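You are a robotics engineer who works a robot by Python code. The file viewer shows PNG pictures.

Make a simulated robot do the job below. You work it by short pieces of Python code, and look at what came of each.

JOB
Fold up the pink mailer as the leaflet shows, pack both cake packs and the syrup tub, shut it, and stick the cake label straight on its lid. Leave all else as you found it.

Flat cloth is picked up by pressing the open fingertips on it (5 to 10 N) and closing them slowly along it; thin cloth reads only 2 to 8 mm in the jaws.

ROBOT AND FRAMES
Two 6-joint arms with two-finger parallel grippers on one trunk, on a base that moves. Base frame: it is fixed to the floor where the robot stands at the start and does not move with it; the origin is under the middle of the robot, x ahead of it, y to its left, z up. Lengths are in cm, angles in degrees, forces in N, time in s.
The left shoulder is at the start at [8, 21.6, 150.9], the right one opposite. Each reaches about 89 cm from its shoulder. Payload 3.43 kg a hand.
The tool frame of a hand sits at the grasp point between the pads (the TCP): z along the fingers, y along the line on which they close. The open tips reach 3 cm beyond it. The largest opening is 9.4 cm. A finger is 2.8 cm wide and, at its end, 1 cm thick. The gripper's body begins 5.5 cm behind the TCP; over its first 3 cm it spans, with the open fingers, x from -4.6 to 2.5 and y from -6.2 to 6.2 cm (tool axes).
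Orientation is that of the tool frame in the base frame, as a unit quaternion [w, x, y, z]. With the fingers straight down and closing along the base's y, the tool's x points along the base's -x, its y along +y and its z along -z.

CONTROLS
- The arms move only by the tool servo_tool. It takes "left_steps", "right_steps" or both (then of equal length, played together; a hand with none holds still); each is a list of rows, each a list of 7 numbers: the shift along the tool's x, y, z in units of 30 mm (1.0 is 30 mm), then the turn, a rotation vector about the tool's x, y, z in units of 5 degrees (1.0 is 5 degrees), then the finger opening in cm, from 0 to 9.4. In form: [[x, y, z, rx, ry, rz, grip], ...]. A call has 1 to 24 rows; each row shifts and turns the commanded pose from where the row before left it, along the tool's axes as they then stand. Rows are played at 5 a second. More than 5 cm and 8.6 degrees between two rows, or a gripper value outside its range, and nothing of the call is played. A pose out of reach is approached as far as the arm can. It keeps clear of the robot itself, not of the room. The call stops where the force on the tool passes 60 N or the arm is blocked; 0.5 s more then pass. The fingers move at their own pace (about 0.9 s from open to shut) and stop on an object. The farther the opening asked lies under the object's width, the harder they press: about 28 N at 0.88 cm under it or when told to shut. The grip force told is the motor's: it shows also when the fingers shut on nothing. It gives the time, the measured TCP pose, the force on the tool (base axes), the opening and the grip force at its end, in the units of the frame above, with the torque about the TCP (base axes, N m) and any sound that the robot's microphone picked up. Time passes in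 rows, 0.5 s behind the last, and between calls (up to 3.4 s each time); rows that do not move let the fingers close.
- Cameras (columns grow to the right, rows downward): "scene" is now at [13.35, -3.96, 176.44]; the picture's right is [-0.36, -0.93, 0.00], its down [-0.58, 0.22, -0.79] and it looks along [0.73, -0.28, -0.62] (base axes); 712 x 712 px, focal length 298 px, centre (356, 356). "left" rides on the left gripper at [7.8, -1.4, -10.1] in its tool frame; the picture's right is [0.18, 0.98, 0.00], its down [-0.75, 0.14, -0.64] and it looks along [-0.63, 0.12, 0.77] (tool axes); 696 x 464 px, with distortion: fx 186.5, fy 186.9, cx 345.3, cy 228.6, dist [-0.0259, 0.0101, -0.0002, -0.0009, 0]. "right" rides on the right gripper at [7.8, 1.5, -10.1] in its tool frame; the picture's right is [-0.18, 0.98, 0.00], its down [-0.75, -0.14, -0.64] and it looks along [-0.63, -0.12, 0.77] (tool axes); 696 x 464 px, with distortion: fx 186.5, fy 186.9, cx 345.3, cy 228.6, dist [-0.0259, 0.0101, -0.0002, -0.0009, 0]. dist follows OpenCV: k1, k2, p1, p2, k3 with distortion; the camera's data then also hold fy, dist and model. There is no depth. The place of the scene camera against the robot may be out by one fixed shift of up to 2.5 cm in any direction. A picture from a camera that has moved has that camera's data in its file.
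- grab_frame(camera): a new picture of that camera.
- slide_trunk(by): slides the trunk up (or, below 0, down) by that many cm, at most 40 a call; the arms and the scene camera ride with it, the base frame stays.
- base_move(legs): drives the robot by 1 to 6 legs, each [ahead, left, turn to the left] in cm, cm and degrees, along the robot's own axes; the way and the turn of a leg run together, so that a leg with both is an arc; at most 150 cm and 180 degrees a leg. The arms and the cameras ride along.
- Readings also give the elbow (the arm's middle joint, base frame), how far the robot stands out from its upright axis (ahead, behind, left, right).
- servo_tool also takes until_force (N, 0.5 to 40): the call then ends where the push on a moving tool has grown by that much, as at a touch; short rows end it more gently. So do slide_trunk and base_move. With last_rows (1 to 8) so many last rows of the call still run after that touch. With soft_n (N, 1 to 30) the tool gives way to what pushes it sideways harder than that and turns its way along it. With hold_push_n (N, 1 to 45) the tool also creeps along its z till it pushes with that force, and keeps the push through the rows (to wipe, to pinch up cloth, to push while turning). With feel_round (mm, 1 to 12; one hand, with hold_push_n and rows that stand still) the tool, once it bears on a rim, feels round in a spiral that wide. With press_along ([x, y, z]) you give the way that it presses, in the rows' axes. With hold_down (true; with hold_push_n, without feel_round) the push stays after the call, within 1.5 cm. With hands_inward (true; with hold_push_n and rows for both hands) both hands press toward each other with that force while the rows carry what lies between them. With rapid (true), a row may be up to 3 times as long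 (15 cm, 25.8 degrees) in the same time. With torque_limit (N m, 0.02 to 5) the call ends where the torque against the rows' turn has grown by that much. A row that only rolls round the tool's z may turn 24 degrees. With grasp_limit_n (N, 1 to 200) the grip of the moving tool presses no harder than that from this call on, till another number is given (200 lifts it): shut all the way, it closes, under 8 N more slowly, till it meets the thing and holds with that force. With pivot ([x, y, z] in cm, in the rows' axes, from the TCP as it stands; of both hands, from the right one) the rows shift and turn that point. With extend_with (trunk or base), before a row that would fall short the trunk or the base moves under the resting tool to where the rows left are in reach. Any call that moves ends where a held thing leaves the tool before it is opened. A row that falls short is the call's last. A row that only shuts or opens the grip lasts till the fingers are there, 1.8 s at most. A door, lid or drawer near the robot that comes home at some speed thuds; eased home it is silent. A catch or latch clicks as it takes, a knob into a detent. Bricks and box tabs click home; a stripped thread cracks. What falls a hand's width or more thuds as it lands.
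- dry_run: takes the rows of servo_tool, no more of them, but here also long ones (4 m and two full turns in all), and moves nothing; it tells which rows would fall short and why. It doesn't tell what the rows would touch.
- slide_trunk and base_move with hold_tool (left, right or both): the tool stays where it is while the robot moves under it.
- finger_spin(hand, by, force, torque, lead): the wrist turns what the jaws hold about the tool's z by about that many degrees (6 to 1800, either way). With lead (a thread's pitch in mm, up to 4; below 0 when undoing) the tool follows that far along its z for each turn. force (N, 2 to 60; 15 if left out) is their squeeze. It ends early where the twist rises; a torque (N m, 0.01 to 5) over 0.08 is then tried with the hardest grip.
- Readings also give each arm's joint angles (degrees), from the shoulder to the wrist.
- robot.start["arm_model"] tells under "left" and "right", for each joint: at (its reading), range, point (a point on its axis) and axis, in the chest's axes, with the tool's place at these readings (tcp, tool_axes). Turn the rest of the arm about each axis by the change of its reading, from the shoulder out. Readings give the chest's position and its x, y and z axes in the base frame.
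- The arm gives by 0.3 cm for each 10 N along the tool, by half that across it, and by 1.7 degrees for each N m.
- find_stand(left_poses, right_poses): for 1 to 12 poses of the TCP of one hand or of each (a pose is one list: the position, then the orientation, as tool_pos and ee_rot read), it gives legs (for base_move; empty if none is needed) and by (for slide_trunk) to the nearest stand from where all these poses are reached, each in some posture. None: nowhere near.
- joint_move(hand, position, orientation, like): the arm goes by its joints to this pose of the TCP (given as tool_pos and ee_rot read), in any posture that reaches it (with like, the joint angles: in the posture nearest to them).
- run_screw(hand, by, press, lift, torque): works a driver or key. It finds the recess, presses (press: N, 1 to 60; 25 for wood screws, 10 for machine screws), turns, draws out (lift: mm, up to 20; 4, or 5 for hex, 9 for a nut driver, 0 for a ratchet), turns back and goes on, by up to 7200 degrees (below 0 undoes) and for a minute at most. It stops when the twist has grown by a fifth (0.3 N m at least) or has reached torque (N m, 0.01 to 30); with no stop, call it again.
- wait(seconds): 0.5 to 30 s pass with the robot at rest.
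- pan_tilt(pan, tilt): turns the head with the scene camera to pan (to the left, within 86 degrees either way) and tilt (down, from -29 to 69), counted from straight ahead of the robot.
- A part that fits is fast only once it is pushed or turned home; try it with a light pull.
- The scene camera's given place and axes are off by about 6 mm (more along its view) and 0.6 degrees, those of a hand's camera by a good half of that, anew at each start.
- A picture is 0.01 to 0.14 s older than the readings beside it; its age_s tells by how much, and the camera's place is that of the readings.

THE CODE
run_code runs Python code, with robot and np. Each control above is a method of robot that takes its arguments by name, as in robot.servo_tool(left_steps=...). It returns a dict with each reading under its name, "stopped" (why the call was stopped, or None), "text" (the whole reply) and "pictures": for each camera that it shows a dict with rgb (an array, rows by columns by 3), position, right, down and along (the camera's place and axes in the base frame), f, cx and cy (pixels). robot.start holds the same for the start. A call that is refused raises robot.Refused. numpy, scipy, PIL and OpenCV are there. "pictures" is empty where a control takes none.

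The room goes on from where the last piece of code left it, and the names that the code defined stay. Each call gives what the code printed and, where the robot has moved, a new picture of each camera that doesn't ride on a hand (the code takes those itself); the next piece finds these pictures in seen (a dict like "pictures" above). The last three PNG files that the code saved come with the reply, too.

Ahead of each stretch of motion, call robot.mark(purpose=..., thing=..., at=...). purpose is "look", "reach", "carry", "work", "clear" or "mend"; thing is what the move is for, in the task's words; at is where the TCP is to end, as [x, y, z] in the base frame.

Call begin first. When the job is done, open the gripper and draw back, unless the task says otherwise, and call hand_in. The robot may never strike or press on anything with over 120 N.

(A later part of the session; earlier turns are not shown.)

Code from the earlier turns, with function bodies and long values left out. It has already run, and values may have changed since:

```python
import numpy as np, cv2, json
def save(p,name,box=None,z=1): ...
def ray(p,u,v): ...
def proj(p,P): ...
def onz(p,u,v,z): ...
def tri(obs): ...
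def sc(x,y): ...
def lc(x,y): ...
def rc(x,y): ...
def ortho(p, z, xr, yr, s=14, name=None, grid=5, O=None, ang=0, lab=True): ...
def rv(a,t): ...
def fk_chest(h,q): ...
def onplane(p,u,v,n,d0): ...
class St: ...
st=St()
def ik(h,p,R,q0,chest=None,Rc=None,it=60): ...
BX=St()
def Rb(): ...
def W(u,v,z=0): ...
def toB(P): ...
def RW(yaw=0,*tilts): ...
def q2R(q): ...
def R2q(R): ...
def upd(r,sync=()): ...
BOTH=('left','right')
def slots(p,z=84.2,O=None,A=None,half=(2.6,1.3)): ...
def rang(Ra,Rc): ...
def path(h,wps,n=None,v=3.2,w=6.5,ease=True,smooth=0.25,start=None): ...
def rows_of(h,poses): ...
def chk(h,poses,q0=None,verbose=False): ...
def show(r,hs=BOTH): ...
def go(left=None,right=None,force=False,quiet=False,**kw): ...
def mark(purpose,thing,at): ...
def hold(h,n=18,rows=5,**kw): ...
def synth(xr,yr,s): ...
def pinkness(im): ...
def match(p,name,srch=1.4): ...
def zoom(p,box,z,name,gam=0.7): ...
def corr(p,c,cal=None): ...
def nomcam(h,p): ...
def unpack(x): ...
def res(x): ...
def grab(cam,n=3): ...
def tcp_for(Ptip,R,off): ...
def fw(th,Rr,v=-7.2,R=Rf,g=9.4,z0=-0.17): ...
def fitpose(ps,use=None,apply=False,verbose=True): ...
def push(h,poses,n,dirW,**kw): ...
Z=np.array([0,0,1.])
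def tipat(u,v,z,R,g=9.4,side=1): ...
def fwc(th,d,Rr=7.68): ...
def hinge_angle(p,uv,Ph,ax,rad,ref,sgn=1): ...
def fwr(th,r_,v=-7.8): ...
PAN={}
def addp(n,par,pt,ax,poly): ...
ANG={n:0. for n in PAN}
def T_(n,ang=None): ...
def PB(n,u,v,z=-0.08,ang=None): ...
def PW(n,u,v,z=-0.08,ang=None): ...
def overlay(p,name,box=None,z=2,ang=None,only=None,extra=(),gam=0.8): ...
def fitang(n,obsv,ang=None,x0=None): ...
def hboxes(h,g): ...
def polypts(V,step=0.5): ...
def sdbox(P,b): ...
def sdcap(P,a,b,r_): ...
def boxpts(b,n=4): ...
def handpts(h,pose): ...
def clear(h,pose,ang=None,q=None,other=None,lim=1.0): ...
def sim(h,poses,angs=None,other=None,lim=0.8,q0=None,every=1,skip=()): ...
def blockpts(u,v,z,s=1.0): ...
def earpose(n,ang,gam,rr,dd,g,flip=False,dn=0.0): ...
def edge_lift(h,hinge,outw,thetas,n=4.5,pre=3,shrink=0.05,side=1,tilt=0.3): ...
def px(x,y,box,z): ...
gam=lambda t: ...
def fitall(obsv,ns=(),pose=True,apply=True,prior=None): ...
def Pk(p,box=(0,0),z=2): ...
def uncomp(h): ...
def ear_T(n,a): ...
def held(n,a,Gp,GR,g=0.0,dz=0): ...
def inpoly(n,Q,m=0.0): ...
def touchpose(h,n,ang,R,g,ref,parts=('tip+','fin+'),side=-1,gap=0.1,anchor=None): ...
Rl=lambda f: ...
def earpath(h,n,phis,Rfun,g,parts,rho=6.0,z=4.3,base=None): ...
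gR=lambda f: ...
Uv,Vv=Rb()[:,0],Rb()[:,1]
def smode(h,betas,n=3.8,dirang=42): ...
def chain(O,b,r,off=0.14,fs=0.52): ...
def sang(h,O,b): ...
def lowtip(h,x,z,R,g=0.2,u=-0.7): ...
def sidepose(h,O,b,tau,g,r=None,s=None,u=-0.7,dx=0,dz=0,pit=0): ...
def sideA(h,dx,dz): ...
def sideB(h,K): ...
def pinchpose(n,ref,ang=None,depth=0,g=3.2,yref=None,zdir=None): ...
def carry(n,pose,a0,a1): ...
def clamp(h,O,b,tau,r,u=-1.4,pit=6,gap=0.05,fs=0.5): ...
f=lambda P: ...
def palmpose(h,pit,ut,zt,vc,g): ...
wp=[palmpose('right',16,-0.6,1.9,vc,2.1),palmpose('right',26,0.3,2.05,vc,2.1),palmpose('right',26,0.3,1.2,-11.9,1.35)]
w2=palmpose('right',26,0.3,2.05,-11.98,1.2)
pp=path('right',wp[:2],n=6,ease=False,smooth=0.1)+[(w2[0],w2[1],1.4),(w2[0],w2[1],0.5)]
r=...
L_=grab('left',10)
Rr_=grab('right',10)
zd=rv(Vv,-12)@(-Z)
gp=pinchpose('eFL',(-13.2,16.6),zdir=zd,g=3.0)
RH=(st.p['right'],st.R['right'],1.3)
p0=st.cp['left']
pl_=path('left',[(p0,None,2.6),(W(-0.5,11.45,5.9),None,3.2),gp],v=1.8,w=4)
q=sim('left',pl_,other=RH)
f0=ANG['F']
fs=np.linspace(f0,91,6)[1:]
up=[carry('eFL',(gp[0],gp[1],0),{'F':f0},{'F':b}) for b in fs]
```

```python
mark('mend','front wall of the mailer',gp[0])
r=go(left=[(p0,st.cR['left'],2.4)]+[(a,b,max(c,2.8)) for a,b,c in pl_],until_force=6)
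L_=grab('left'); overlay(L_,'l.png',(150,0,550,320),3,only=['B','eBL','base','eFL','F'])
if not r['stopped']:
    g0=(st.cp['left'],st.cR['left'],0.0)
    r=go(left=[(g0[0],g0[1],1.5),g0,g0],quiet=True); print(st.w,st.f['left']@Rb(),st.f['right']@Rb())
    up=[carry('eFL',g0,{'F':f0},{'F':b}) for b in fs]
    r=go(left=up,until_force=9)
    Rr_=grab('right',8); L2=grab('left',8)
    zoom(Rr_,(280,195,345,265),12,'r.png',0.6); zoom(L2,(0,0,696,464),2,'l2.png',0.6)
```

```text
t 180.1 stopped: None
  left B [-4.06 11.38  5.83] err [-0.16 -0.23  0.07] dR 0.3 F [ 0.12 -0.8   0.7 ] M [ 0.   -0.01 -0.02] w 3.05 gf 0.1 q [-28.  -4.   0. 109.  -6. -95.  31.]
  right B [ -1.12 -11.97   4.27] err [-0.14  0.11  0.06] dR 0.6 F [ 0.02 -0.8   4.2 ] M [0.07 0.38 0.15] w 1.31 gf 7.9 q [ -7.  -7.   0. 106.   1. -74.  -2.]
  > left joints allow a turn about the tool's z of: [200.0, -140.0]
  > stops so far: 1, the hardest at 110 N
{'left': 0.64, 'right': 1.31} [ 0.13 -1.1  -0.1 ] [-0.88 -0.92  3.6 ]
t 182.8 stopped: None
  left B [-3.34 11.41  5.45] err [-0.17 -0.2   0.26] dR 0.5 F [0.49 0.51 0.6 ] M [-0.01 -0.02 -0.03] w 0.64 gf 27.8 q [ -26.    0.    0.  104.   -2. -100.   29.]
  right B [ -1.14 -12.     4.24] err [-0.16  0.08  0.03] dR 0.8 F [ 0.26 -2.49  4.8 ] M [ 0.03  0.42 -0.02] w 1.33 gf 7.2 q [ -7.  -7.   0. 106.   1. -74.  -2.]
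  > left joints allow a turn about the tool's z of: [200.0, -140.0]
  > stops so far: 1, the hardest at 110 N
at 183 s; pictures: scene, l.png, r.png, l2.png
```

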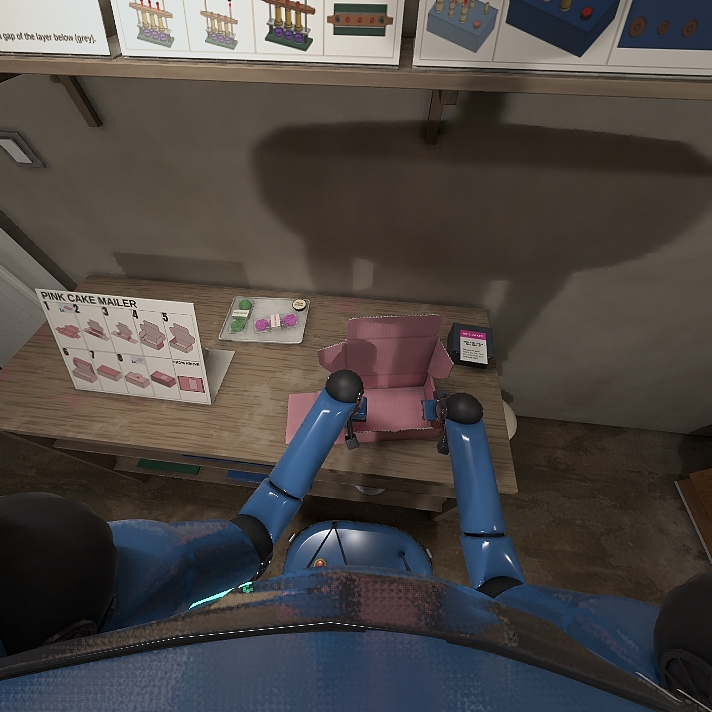

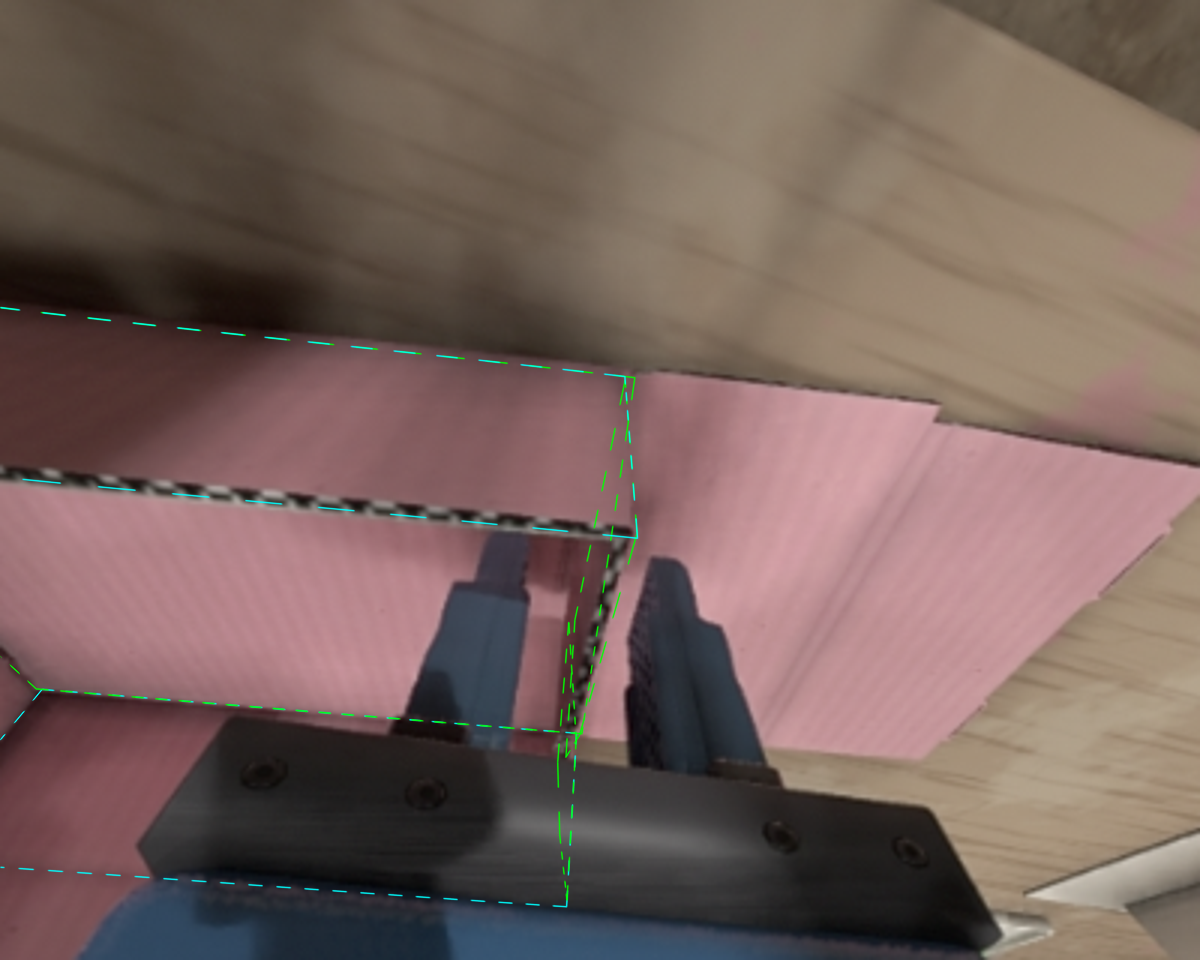

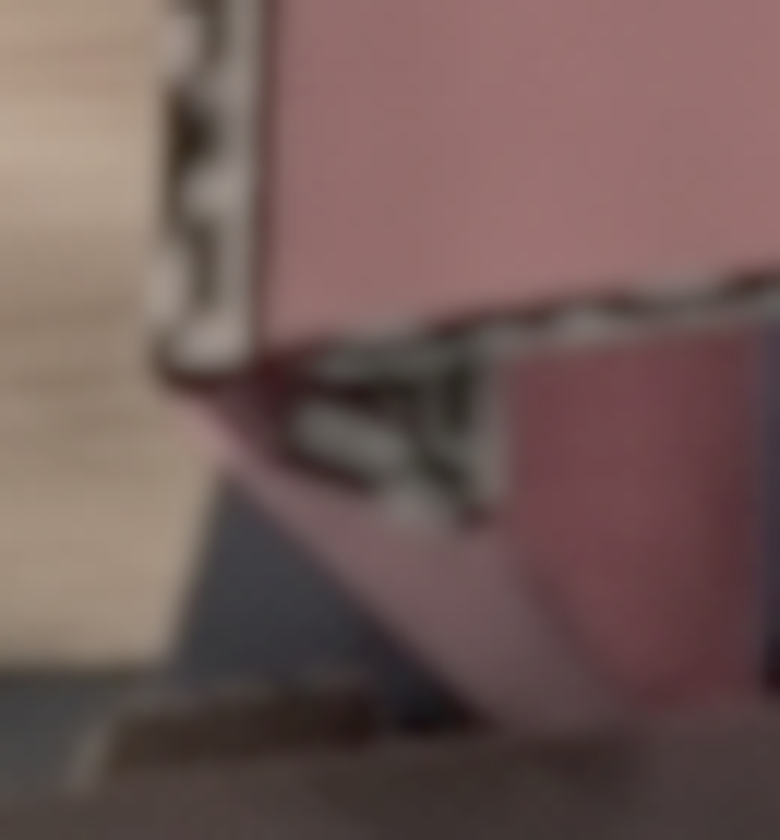

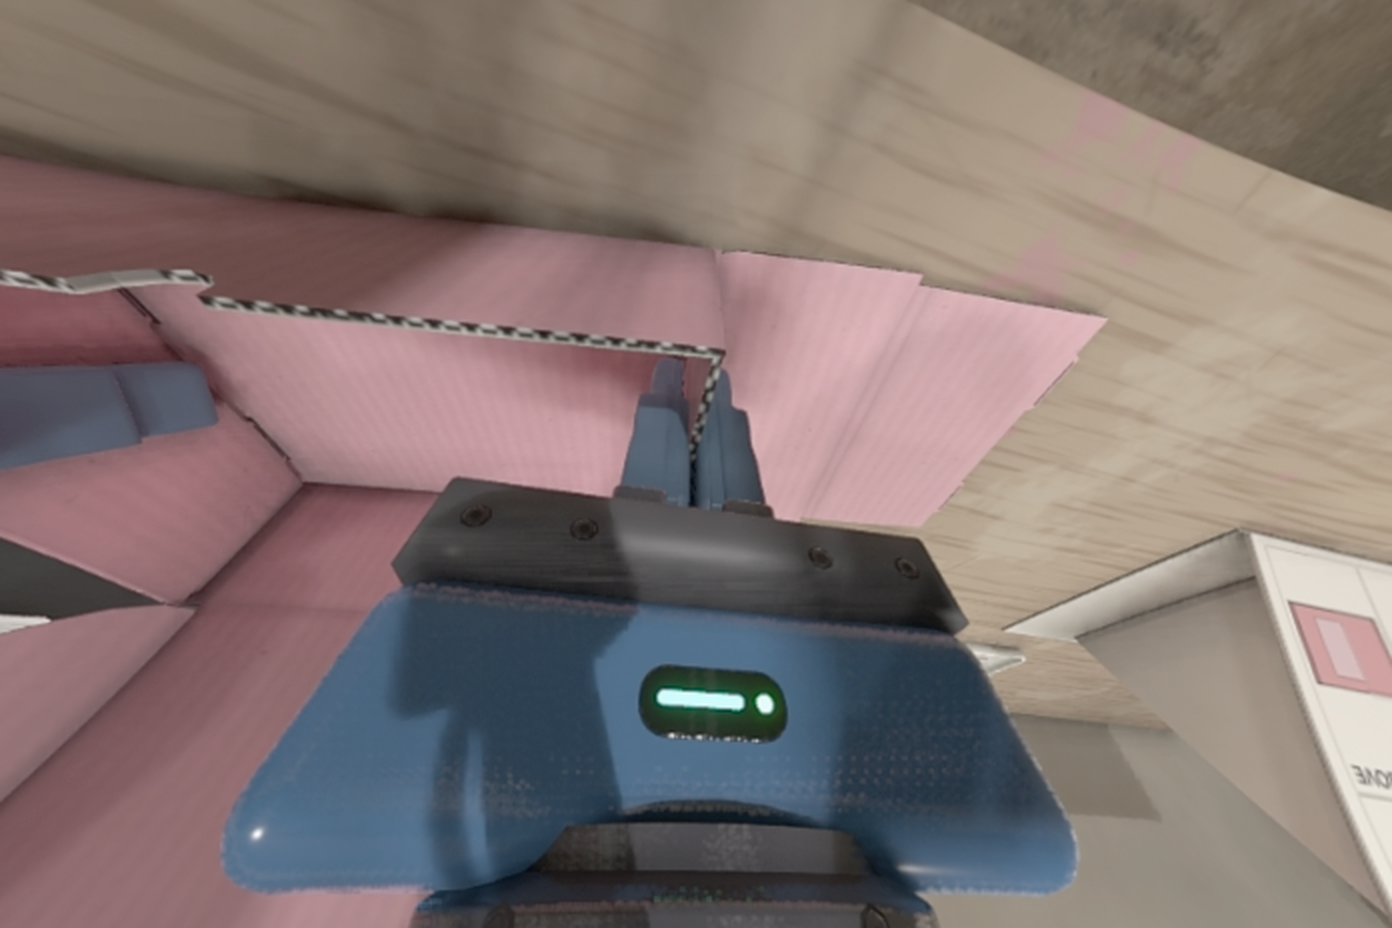

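```python
ANG['F']=90
mark('work','right inner side wall of the mailer',st.p['right']-Z*0.45)
upd(st.r,('right',))
r=push('right',[(st.cp['right'],st.cR['right'],0.5)]*8,35,-Z,hold_down=True,grasp_limit_n=6)
print(toB(st.p['right']+st.R['right']@[2.5,0,-5.5]),toB(st.p['right']+st.R['right']@[1.4,0,3]))
Rr_=grab('right',8); L_=grab('left',8)
zoom(Rr_,(280,195,345,265),12,'r.png',0.6); zoom(L_,(40,130,170,260),8,'l.png',0.6); zoom(L2,(40,130,170,260),8,'l2.png',0.6)
```

```text
t 184.6 stopped: None
  left B [-3.35 11.42  5.35] err [-0.18 -0.19  0.16] dR 0.2 F [ 2.44 -1.74 -0.3 ] M [ 0.03 -0.14  0.09] w 0.64 gf 27.9 q [ -25.    1.    0.  104.   -2. -100.   29.]
  right B [ -1.18 -12.03   3.74] err [0. 0. 0.] dR 0.0 F [-3.26 -1.58 35.2 ] M [0.02 1.11 0.08] w 1.43 gf 5.9 q [ -7.  -7.   0. 105.   1. -74.  -2.]
  > right joints allow a turn about the tool's z of: [170.0, -170.0]
  > heard: click, click
  > stops so far: 1, the hardest at 110 N
[ -5.77 -11.99   7.66] [ -1.18 -12.04   0.43]
at 185 s; pictures: scene, r.png, l.png, l2.png
```

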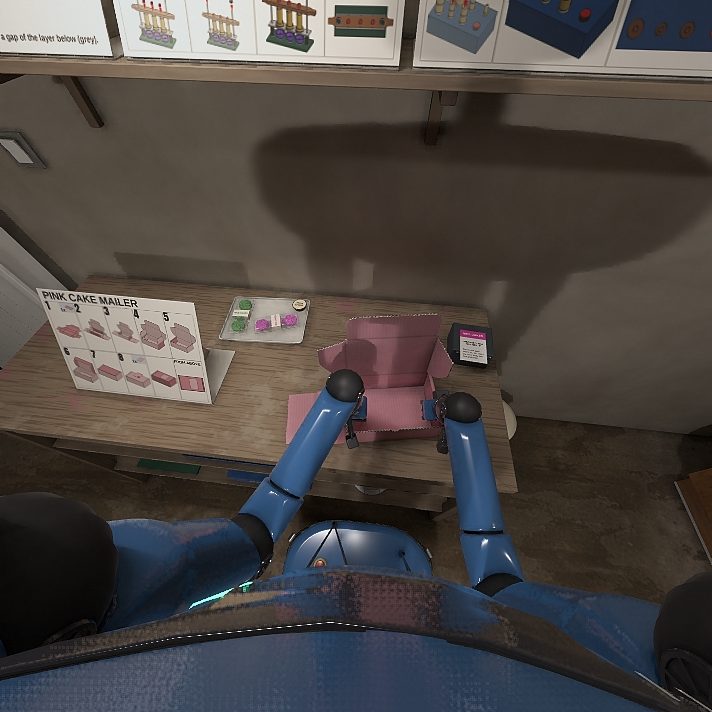

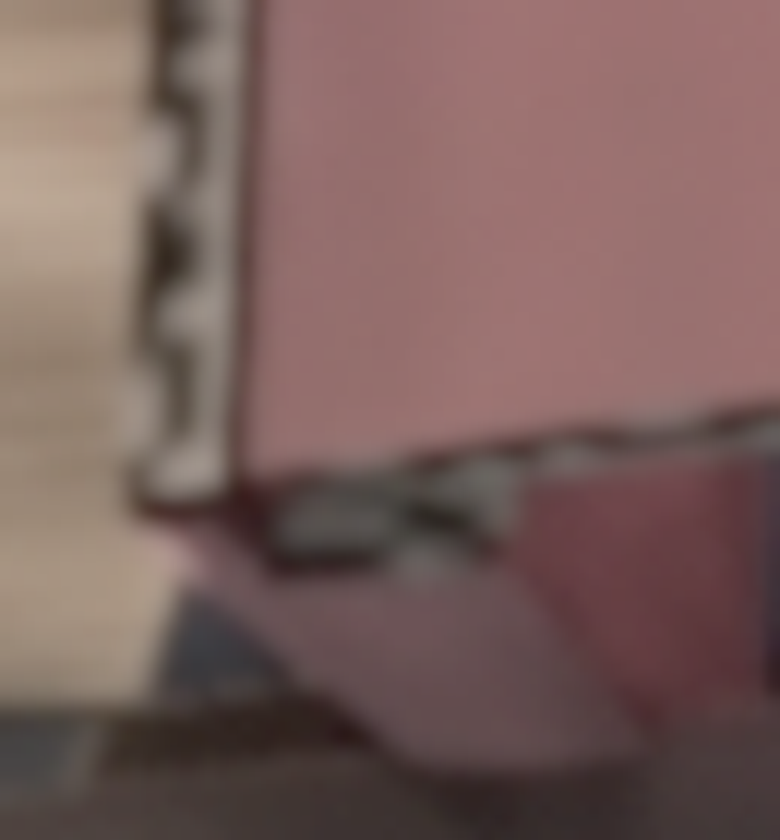

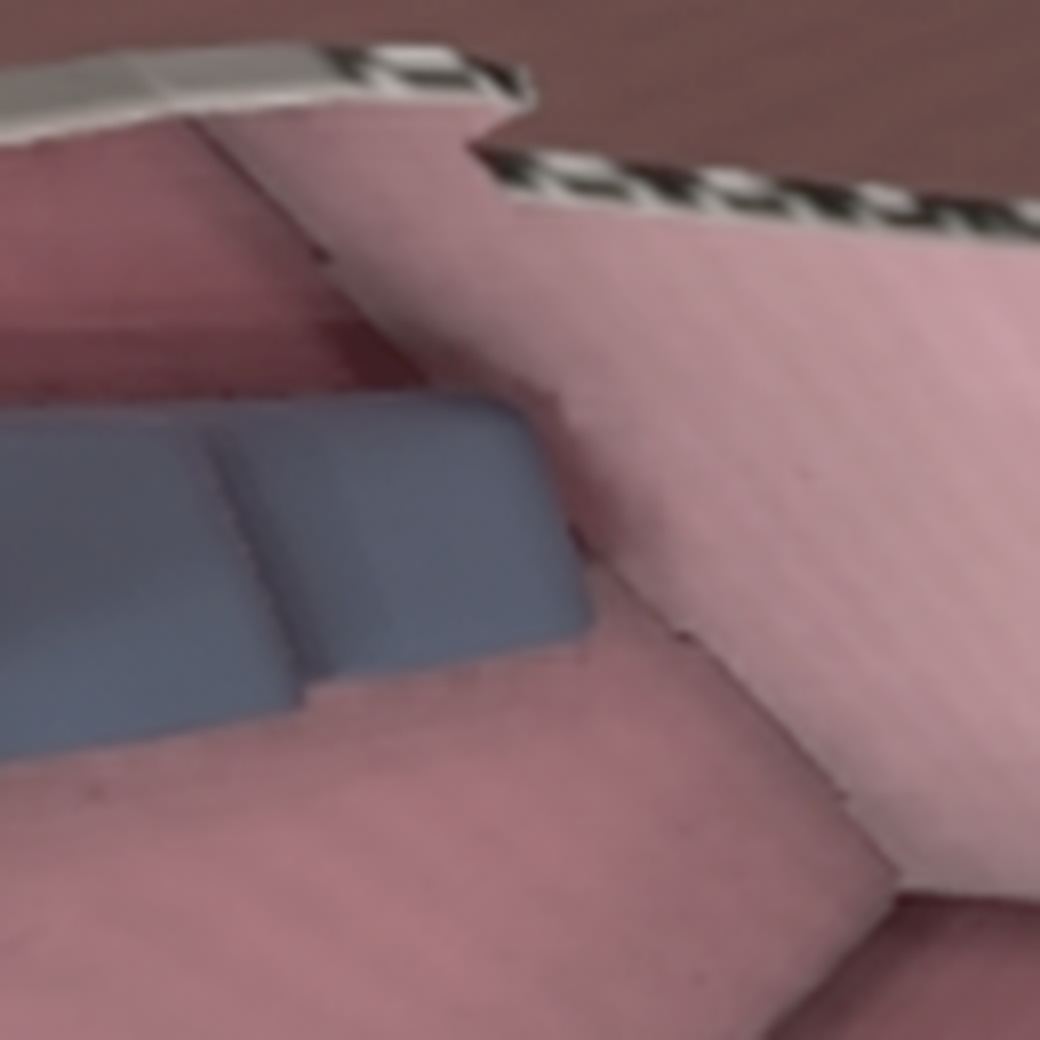

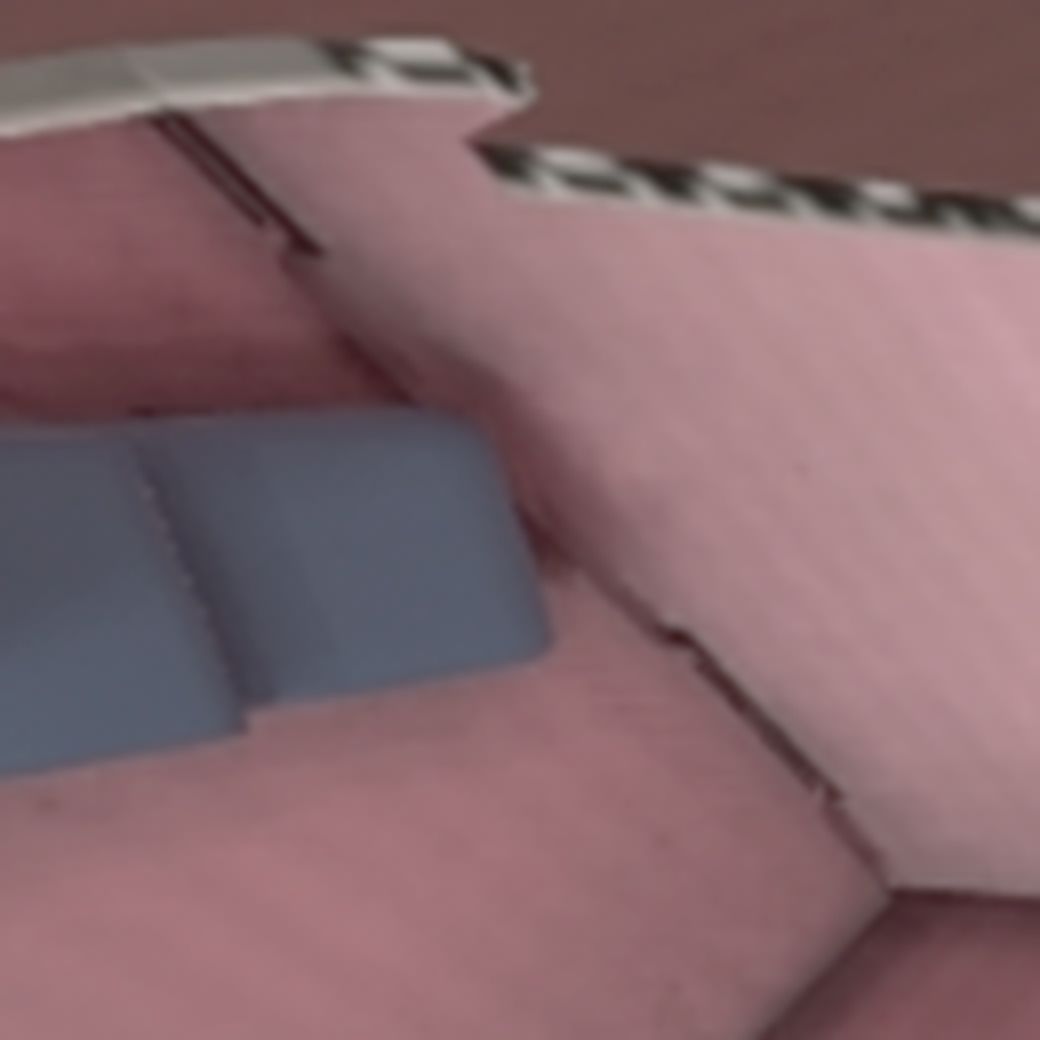

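```python
ANG.update({'SR':90,'IR':90,'OR':90,'F':88,'B':89})
def uncomp(h):
    f=st.f[h]; st.cp[h]=st.p[h]-np.array([f[0]*0.018,f[1]*0.018,f[2]*0.038]); st.cR[h]=st.R[h].copy()
pm=st.p['right'].copy(); Rm=st.R['right'].copy()
uncomp('right'); st.g['right']=0.5
Rh=RW(0,('u',-1.8))@rv([0,1,0],-7)
hp=(W(-1.2,-8.75,0.65)-Rh@[0,0,3],Rh,8.0)
pr_=[(pm+Z*0.0,Rm,0.5),(pm+Z*0.6,Rm,3.0),(pm+Z*0.7,Rm,5.5)]
pr_+=path('right',[hp],n=7,start=(pm+Z*0.7,Rm,8.0))
upd(st.r,('left',)); st.g['left']=0.64
Rl=RW(0,('u',-2.2))
tl=tipat(-0.6,29.3,0.35,Rl,9.4,1)
p0=st.cp['left']
pl_=[(p0,st.cR['left'],2.4),(p0+Z*0.8,st.cR['left'],3.0)]
pl_+=path('left',[(W(-2.8,11.8,11.6),RW(0),3.2),(W(-1.5,17.5,11.8),Rl,6),(tl[0]+Z*3,Rl,9.4),tl],v=3.2,start=pl_[-1])
print(len(pr_),len(pl_))
sim('right',pr_,other=pl_,lim=0.6); sim('left',pl_,other=pr_,lim=0.6)
```

```text
10 11
0 [ -1.2 -12.    3.7] q [ -7  -7 105   1 -73  -2] dq0  {'tip+/base': 0.51, 'tip-/base': 0.45, 'tip+/eFR': 0.25, 'fin+/eFR': 0.24, 'tip-/eFR': 0.07, 'fin-/eFR': 0.06, 'body/eFR': 0.15, 'tip+/eBR': -0.0, 'fin+/eBR': 0.19, 'tip-/eBR': 0.33, 'fin-/eBR': 0.41, 'tip+/OR': 0.38, 'fin+/OR': 0.39, 'tip-/OR': -0.05, 'fin-/OR': -0.09, 'body/OR': -0.05, 'fin+/SR': -0.24, 'fin-/SR': -0.08, 'body/SR': -0.11, 'tip+/IR': -0.27, 'fin+/IR': -0.26, 'tip-/IR': 0.6, 'fin-/IR': 0.56, 'body/IR': -0.1}
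1 [ -1.2 -12.    4.3] q [ -7  -7 106   1 -74  -2] dq1  {'body/OR': 0.47, 'body/SR': 0.46, 'body/IR': 0.46}
2 [ -1.2 -12.    4.4] q [ -7  -7 106   1 -75  -2] dq0  {'body/OR': 0.57, 'body/SR': 0.56, 'body/IR': 0.56}
3 [ -1.2 -11.9   4.4] q [ -7  -6 106   0 -76  -1] dq1  {'body/SR': 0.59, 'body/IR': 0.59}
4 [ -1.3 -11.4   4.3] q [ -8  -5 105   0 -79   0] dq3  {}
5 [ -1.3 -10.7   4.1] q [-10  -3 104  -1 -83   1] dq4  {}
6 [ -1.4 -10.    4. ] q [-11  -1 102  -2 -87   2] dq3  {}
7 [-1.5 -9.3  3.8] q [-12   1 100  -2 -90   3] dq3  {'tip+/base': 0.46}
8 [-1.5 -8.8  3.7] q [-13   2  98  -2 -93   4] dq2  {'tip+/base': 0.4, 'fin-/eFR': 0.54, 'tip-/OR': 0.5, 'fin-/OR': 0.37, 'fin-/SR': 0.37, 'tip+/table': 0.56}
9 [-1.6 -8.7  3.6] q [-13   3  98  -2 -94   4] dq0  {'tip+/base': 0.36, 'tip-/eFR': 0.45, 'fin-/eFR': 0.37, 'tip-/OR': 0.33, 'fin-/OR': 0.2, 'fin-/SR': 0.2, 'tip+/table': 0.52}
0 [-3.4 11.4  5.3] q [ -25    1  103   -2 -100   29] dq0  {}
1 [-3.4 11.4  6.1] q [ -25    1  105   -2 -102   29] dq1  {}
2 [-3.3 11.5  7. ] q [ -25    2  105   -2 -104   29] dq2  {}
3 [-3.  11.6  9.5] q [ -24    4  108   -1 -110   31] dq6  {}
4 [-2.5 13.  11.6] q [ -21    5  110    0 -115   30] dq5  {}
5 [-1.8 16.2 11.7] q [ -16    3  112    2 -115   25] dq5  {}
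6 [-1.3 19.1 10.6] q [ -11    2  112    2 -113   20] dq4  {}
7 [-1.  21.8  8.7] q [  -6    0  110    2 -110   16] dq4  {}
8 [-0.7 24.2  6.6] q [  -2   -1  108    2 -106   12] dq4  {}
9 [-0.6 24.7  4.4] q [  -2   -1  104    2 -102   11] dq3  {}
10 [-0.6 24.7  3.5] q [  -2   -2  103    2 -101   11] dq1  {'tip+/table': 0.51}
at 185 s; pictures: none, as the robot has not moved
```

```python
hp=(W(-1.0,-8.95,0.6)-Rh@[0,0,3],Rh,8.0)
pr_=[(pm+Z*0.0,Rm,0.5),(pm+Z*0.6,Rm,3.0),(pm+Z*0.7,Rm,5.5)]
pr_+=path('right',[hp],n=8,start=(pm+Z*0.7,Rm,8.0))
mark('reach','left side wall of the mailer',tl[0])
r=go(left=pl_,right=pr_,grasp_limit_n=200)
upd(st.r,BOTH)
S=grab('scene',6); Rr_=grab('right',6); L_=grab('left',6)
overlay(S,'s2.png',(260,270,520,460),5); overlay(L_,'l.png',(0,0,696,464),2); zoom(Rr_,(150,30,550,330),3,'r.png',0.7)
```

```text
t 187.3 stopped: None
  left B [-0.28 24.86  3.34] err [ 0.32  0.14 -0.19] dR 0.6 F [-0.51  0.59 -0.3 ] M [0.01 0.   0.01] w 9.25 gf 0.0 q [  -1.   -1.    0.  102.    3. -101.   10.]
  right B [-1.34 -8.8   3.41] err [ 0.03  0.06 -0.17] dR 0.9 F [-0.1  0.2  2.3] M [ 0.13 -0.01 -0.01] w 7.96 gf 0.1 q [-13.   2.   0.  98.  -2. -93.   4.]
  > left joints allow a turn about the tool's z of: [180.0, -160.0]
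  > right joints allow a turn about the tool's z of: [160.0, -170.0]
  > stops so far: 1, the hardest at 110 N
at 187 s; pictures: scene, s2.png, l.png, r.png
```

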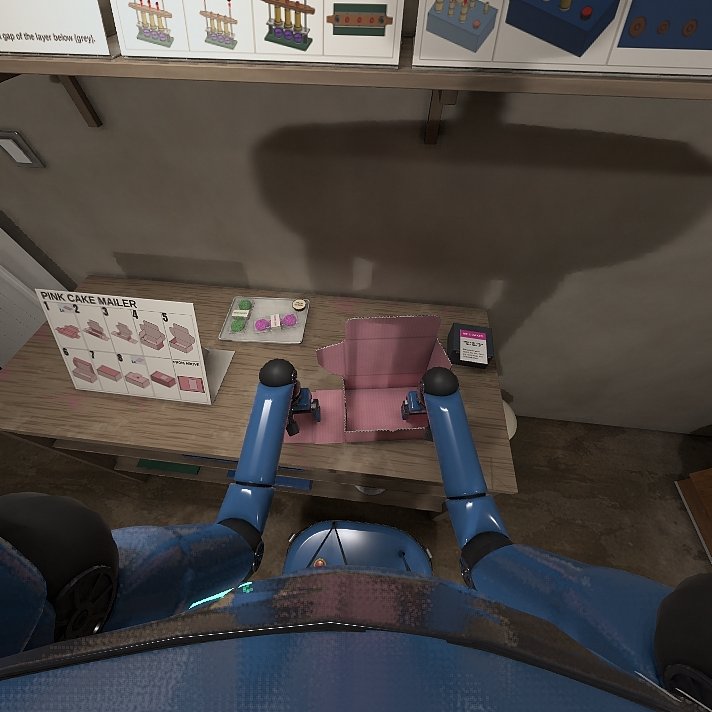

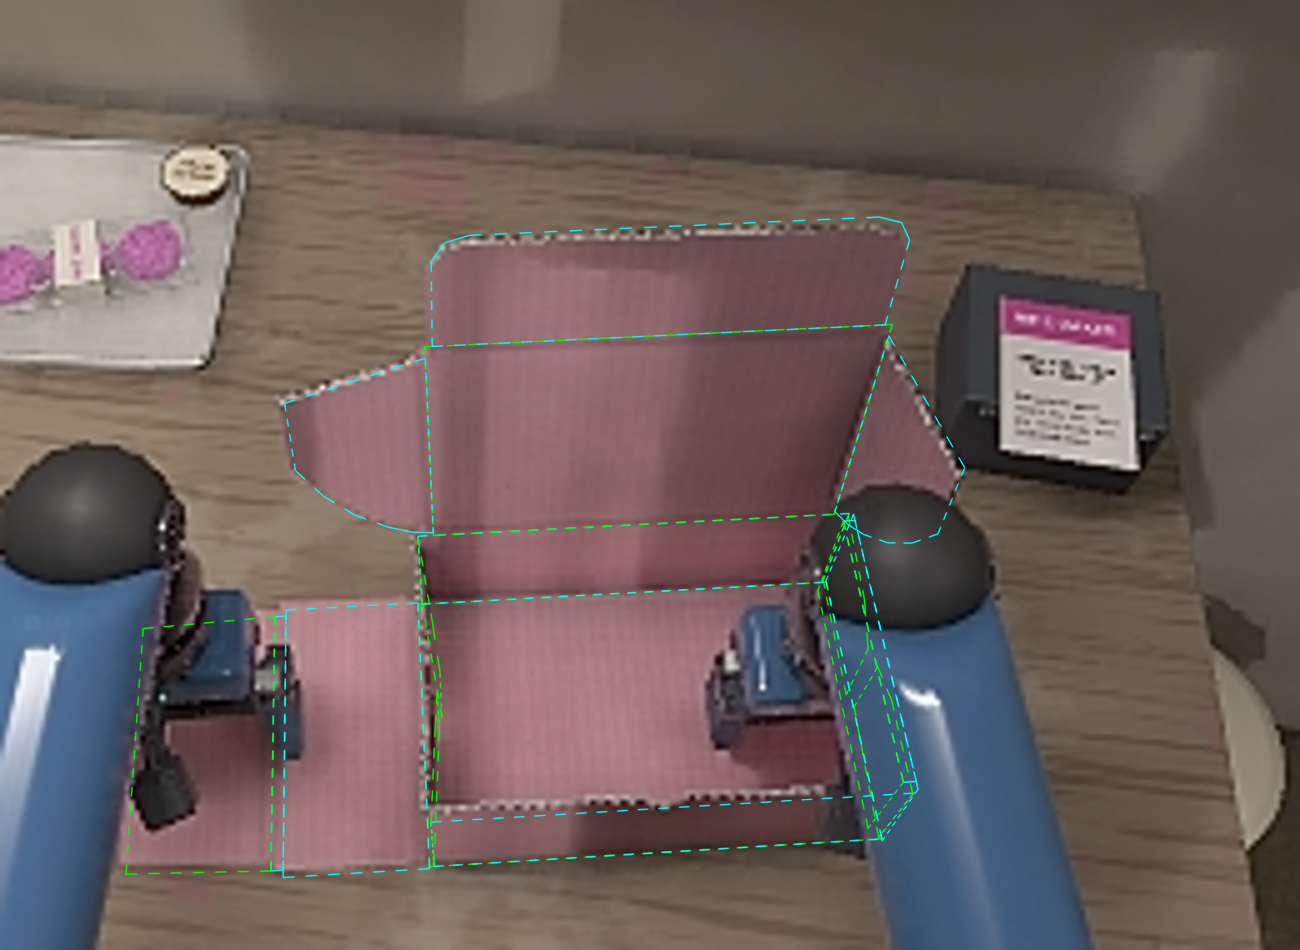

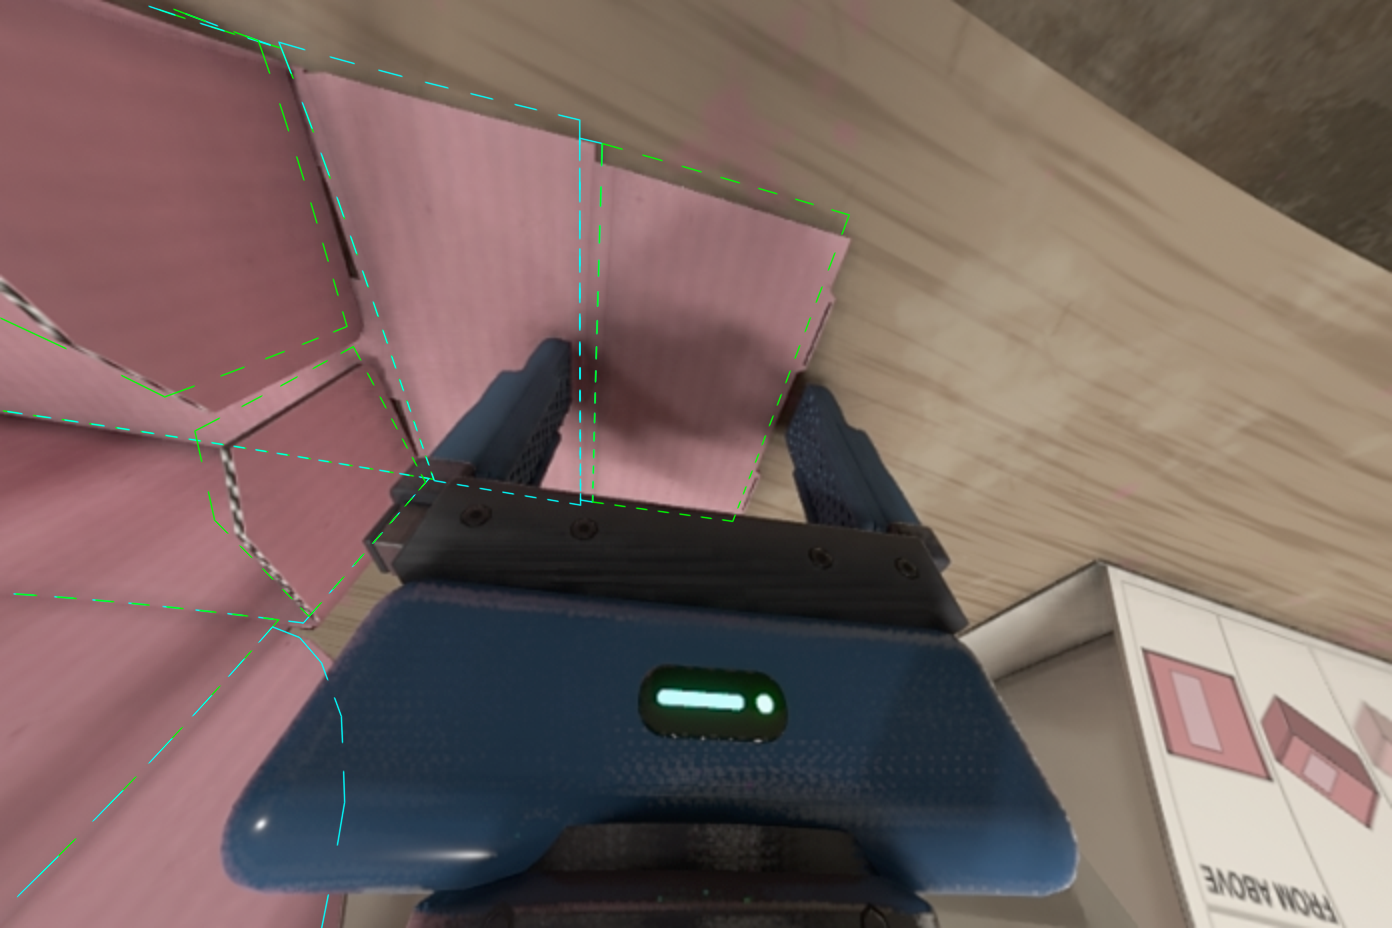

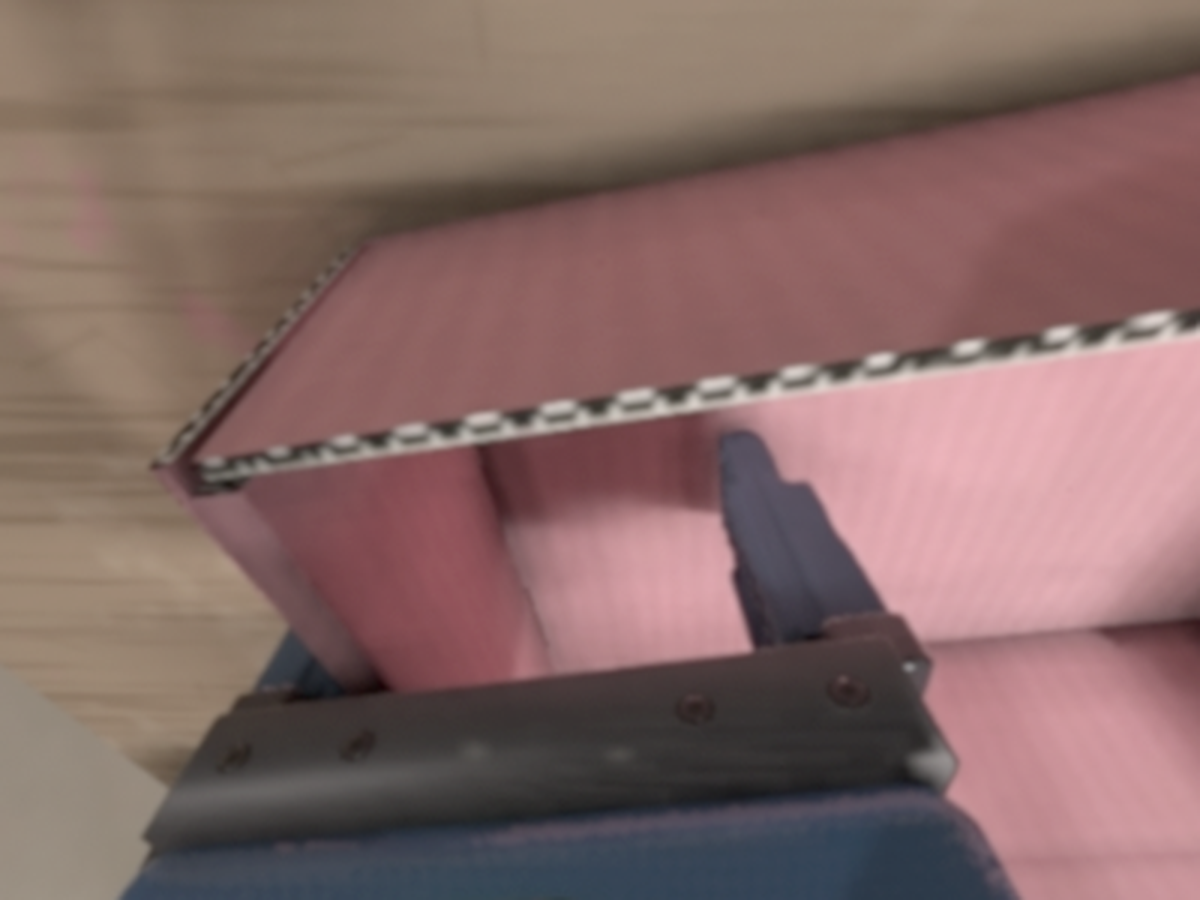

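```python
mark('work','base of the mailer',st.p['right'])
r=push('right',[(st.cp['right'],st.cR['right'],8.0)]*4,17,-Z,hold_down=True)
S=grab('scene',6); Rr_=grab('right',6); L_=grab('left',6)
P=Pk(S,(260,270),5); Pl=Pk(L_,(0,0),2); Pr=Pk(Rr_,(150,30),3)
obs=[Pl(850,239,'IL',(-7.25,28.4)),Pl(594,143,'OL',(-7.95,20.05)),Pl(303,70,'OL',(-7.95,12.35)),Pl(743,511,'IL',(7.25,28.4)),Pl(100,421,'base',((7.75,-9),(7.75,9))),
P(427,812,'F',(-15.6,12)),P(800,793,'F',((-15.6,-9),(-15.6,9))),P(280,402,'wL',(27.9,18.05)),P(660,233,'T',((38.1,-9),(38.1,9))),P(860,227,'T',((38.1,-9),(38.1,9))),P(660,336,'lid',((31,-9),(31,9))),
Pl(225,447,'eBL',(13.9,19.45)),Pl(365,362,'eBL',(8.15,19.45)),Pl(205,410,'eFL',(-13.9,19.45)),Pl(362,338,'eFL',(-8.15,19.45)),Pl(318,627,'B',(15.7,12)),
Pr(152,466,'OR',(-7.95,-20.05)),Pr(200,470,'F',(-15.6,-12)),Pr(1000,353,'F',((-15.6,-9),(-15.6,9))),Pr(800,160,'base',((-7.95,-9),(-7.95,9))),Pr(1100,630,'base',((7.75,-9),(7.75,9))),P(958,468,'wR',(27.9,-18.05))]
fitall(obs,['B','lid','wR','wL','OR','F','eFL','eBL'],pose=True,prior={'OR':5,'wL':5})
print(BX.O,BX.A)
overlay(S,'s2.png',(260,270,520,460),5); overlay(L_,'l.png',(0,0,696,464),2)
print([PB('wL',*x[:2]).round(2) for x in PAN['wL'][3]])
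print(toB(st.p['left']+st.R['left']@[0,4.7,3]),toB(st.p['left']+st.R['left']@[0,-4.7,3]))
```

```text
t 188.3 stopped: None
  left B [-0.39 24.8   3.27] err [-0.11 -0.05 -0.07] dR 0.0 F [0.3  0.21 0.1 ] M [0.03 0.02 0.  ] w 9.25 gf 0.0 q [  -1.   -1.    0.  102.    3. -101.   10.]
  right B [-1.28 -8.87  3.29] err [0. 0. 0.] dR 0.0 F [-0.64 -2.62 16.  ] M [0.56 0.19 0.04] w 7.91 gf 0.1 q [-12.   2.   0.  98.  -1. -92.   3.]
  > right joints allow a turn about the tool's z of: [160.0, -170.0]
  > stops so far: 1, the hardest at 110 N
pose [0.22 0.5  0.15] {'B': 89.2, 'lid': -3.0, 'wR': 65.5, 'wL': 1.7, 'OR': 88.7, 'F': 90.4, 'eFL': 95.8, 'eBL': 95.5} res [-1.7  0.3 -0.  -0.1 -1.   0.3  0.3 -0.2  0.1  5.1 -1.4  4.8 -3.3  0.4
  1.6  0.2 -1.5 -0.1  1.6  0.   0.  -0.7  0.5 -0.2 -0.4  0.5 -0.5  0.4
 -0.7  1.2  0.   1.1 -0.2 -0.1 -0.1  0.6  0.3  1.   0.2  0.   0.1  0.2
  0.1  0.   1.5  2.   3.4 -0.1 -0.1 -0.1]
[ 51.57 -18.75  85.2 ] -1.2263408090084693
[array([ 7.97, 11.15,  8.02]), array([ 7.95, 12.3 ,  8.27]), array([ 7.96, 13.6 ,  8.97]), array([ 8.  , 15.3 , 10.37]), array([ 8.08, 16.8 , 12.27]), array([ 8.2 , 18.05, 14.67]), array([ 8.55, 18.05, 19.96]), array([ 8.9 , 11.15, 22.24])]
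[-0.56 28.86  0.06] [-0.57 19.47  0.49]
at 188 s; pictures: scene, s2.png, l.png
```

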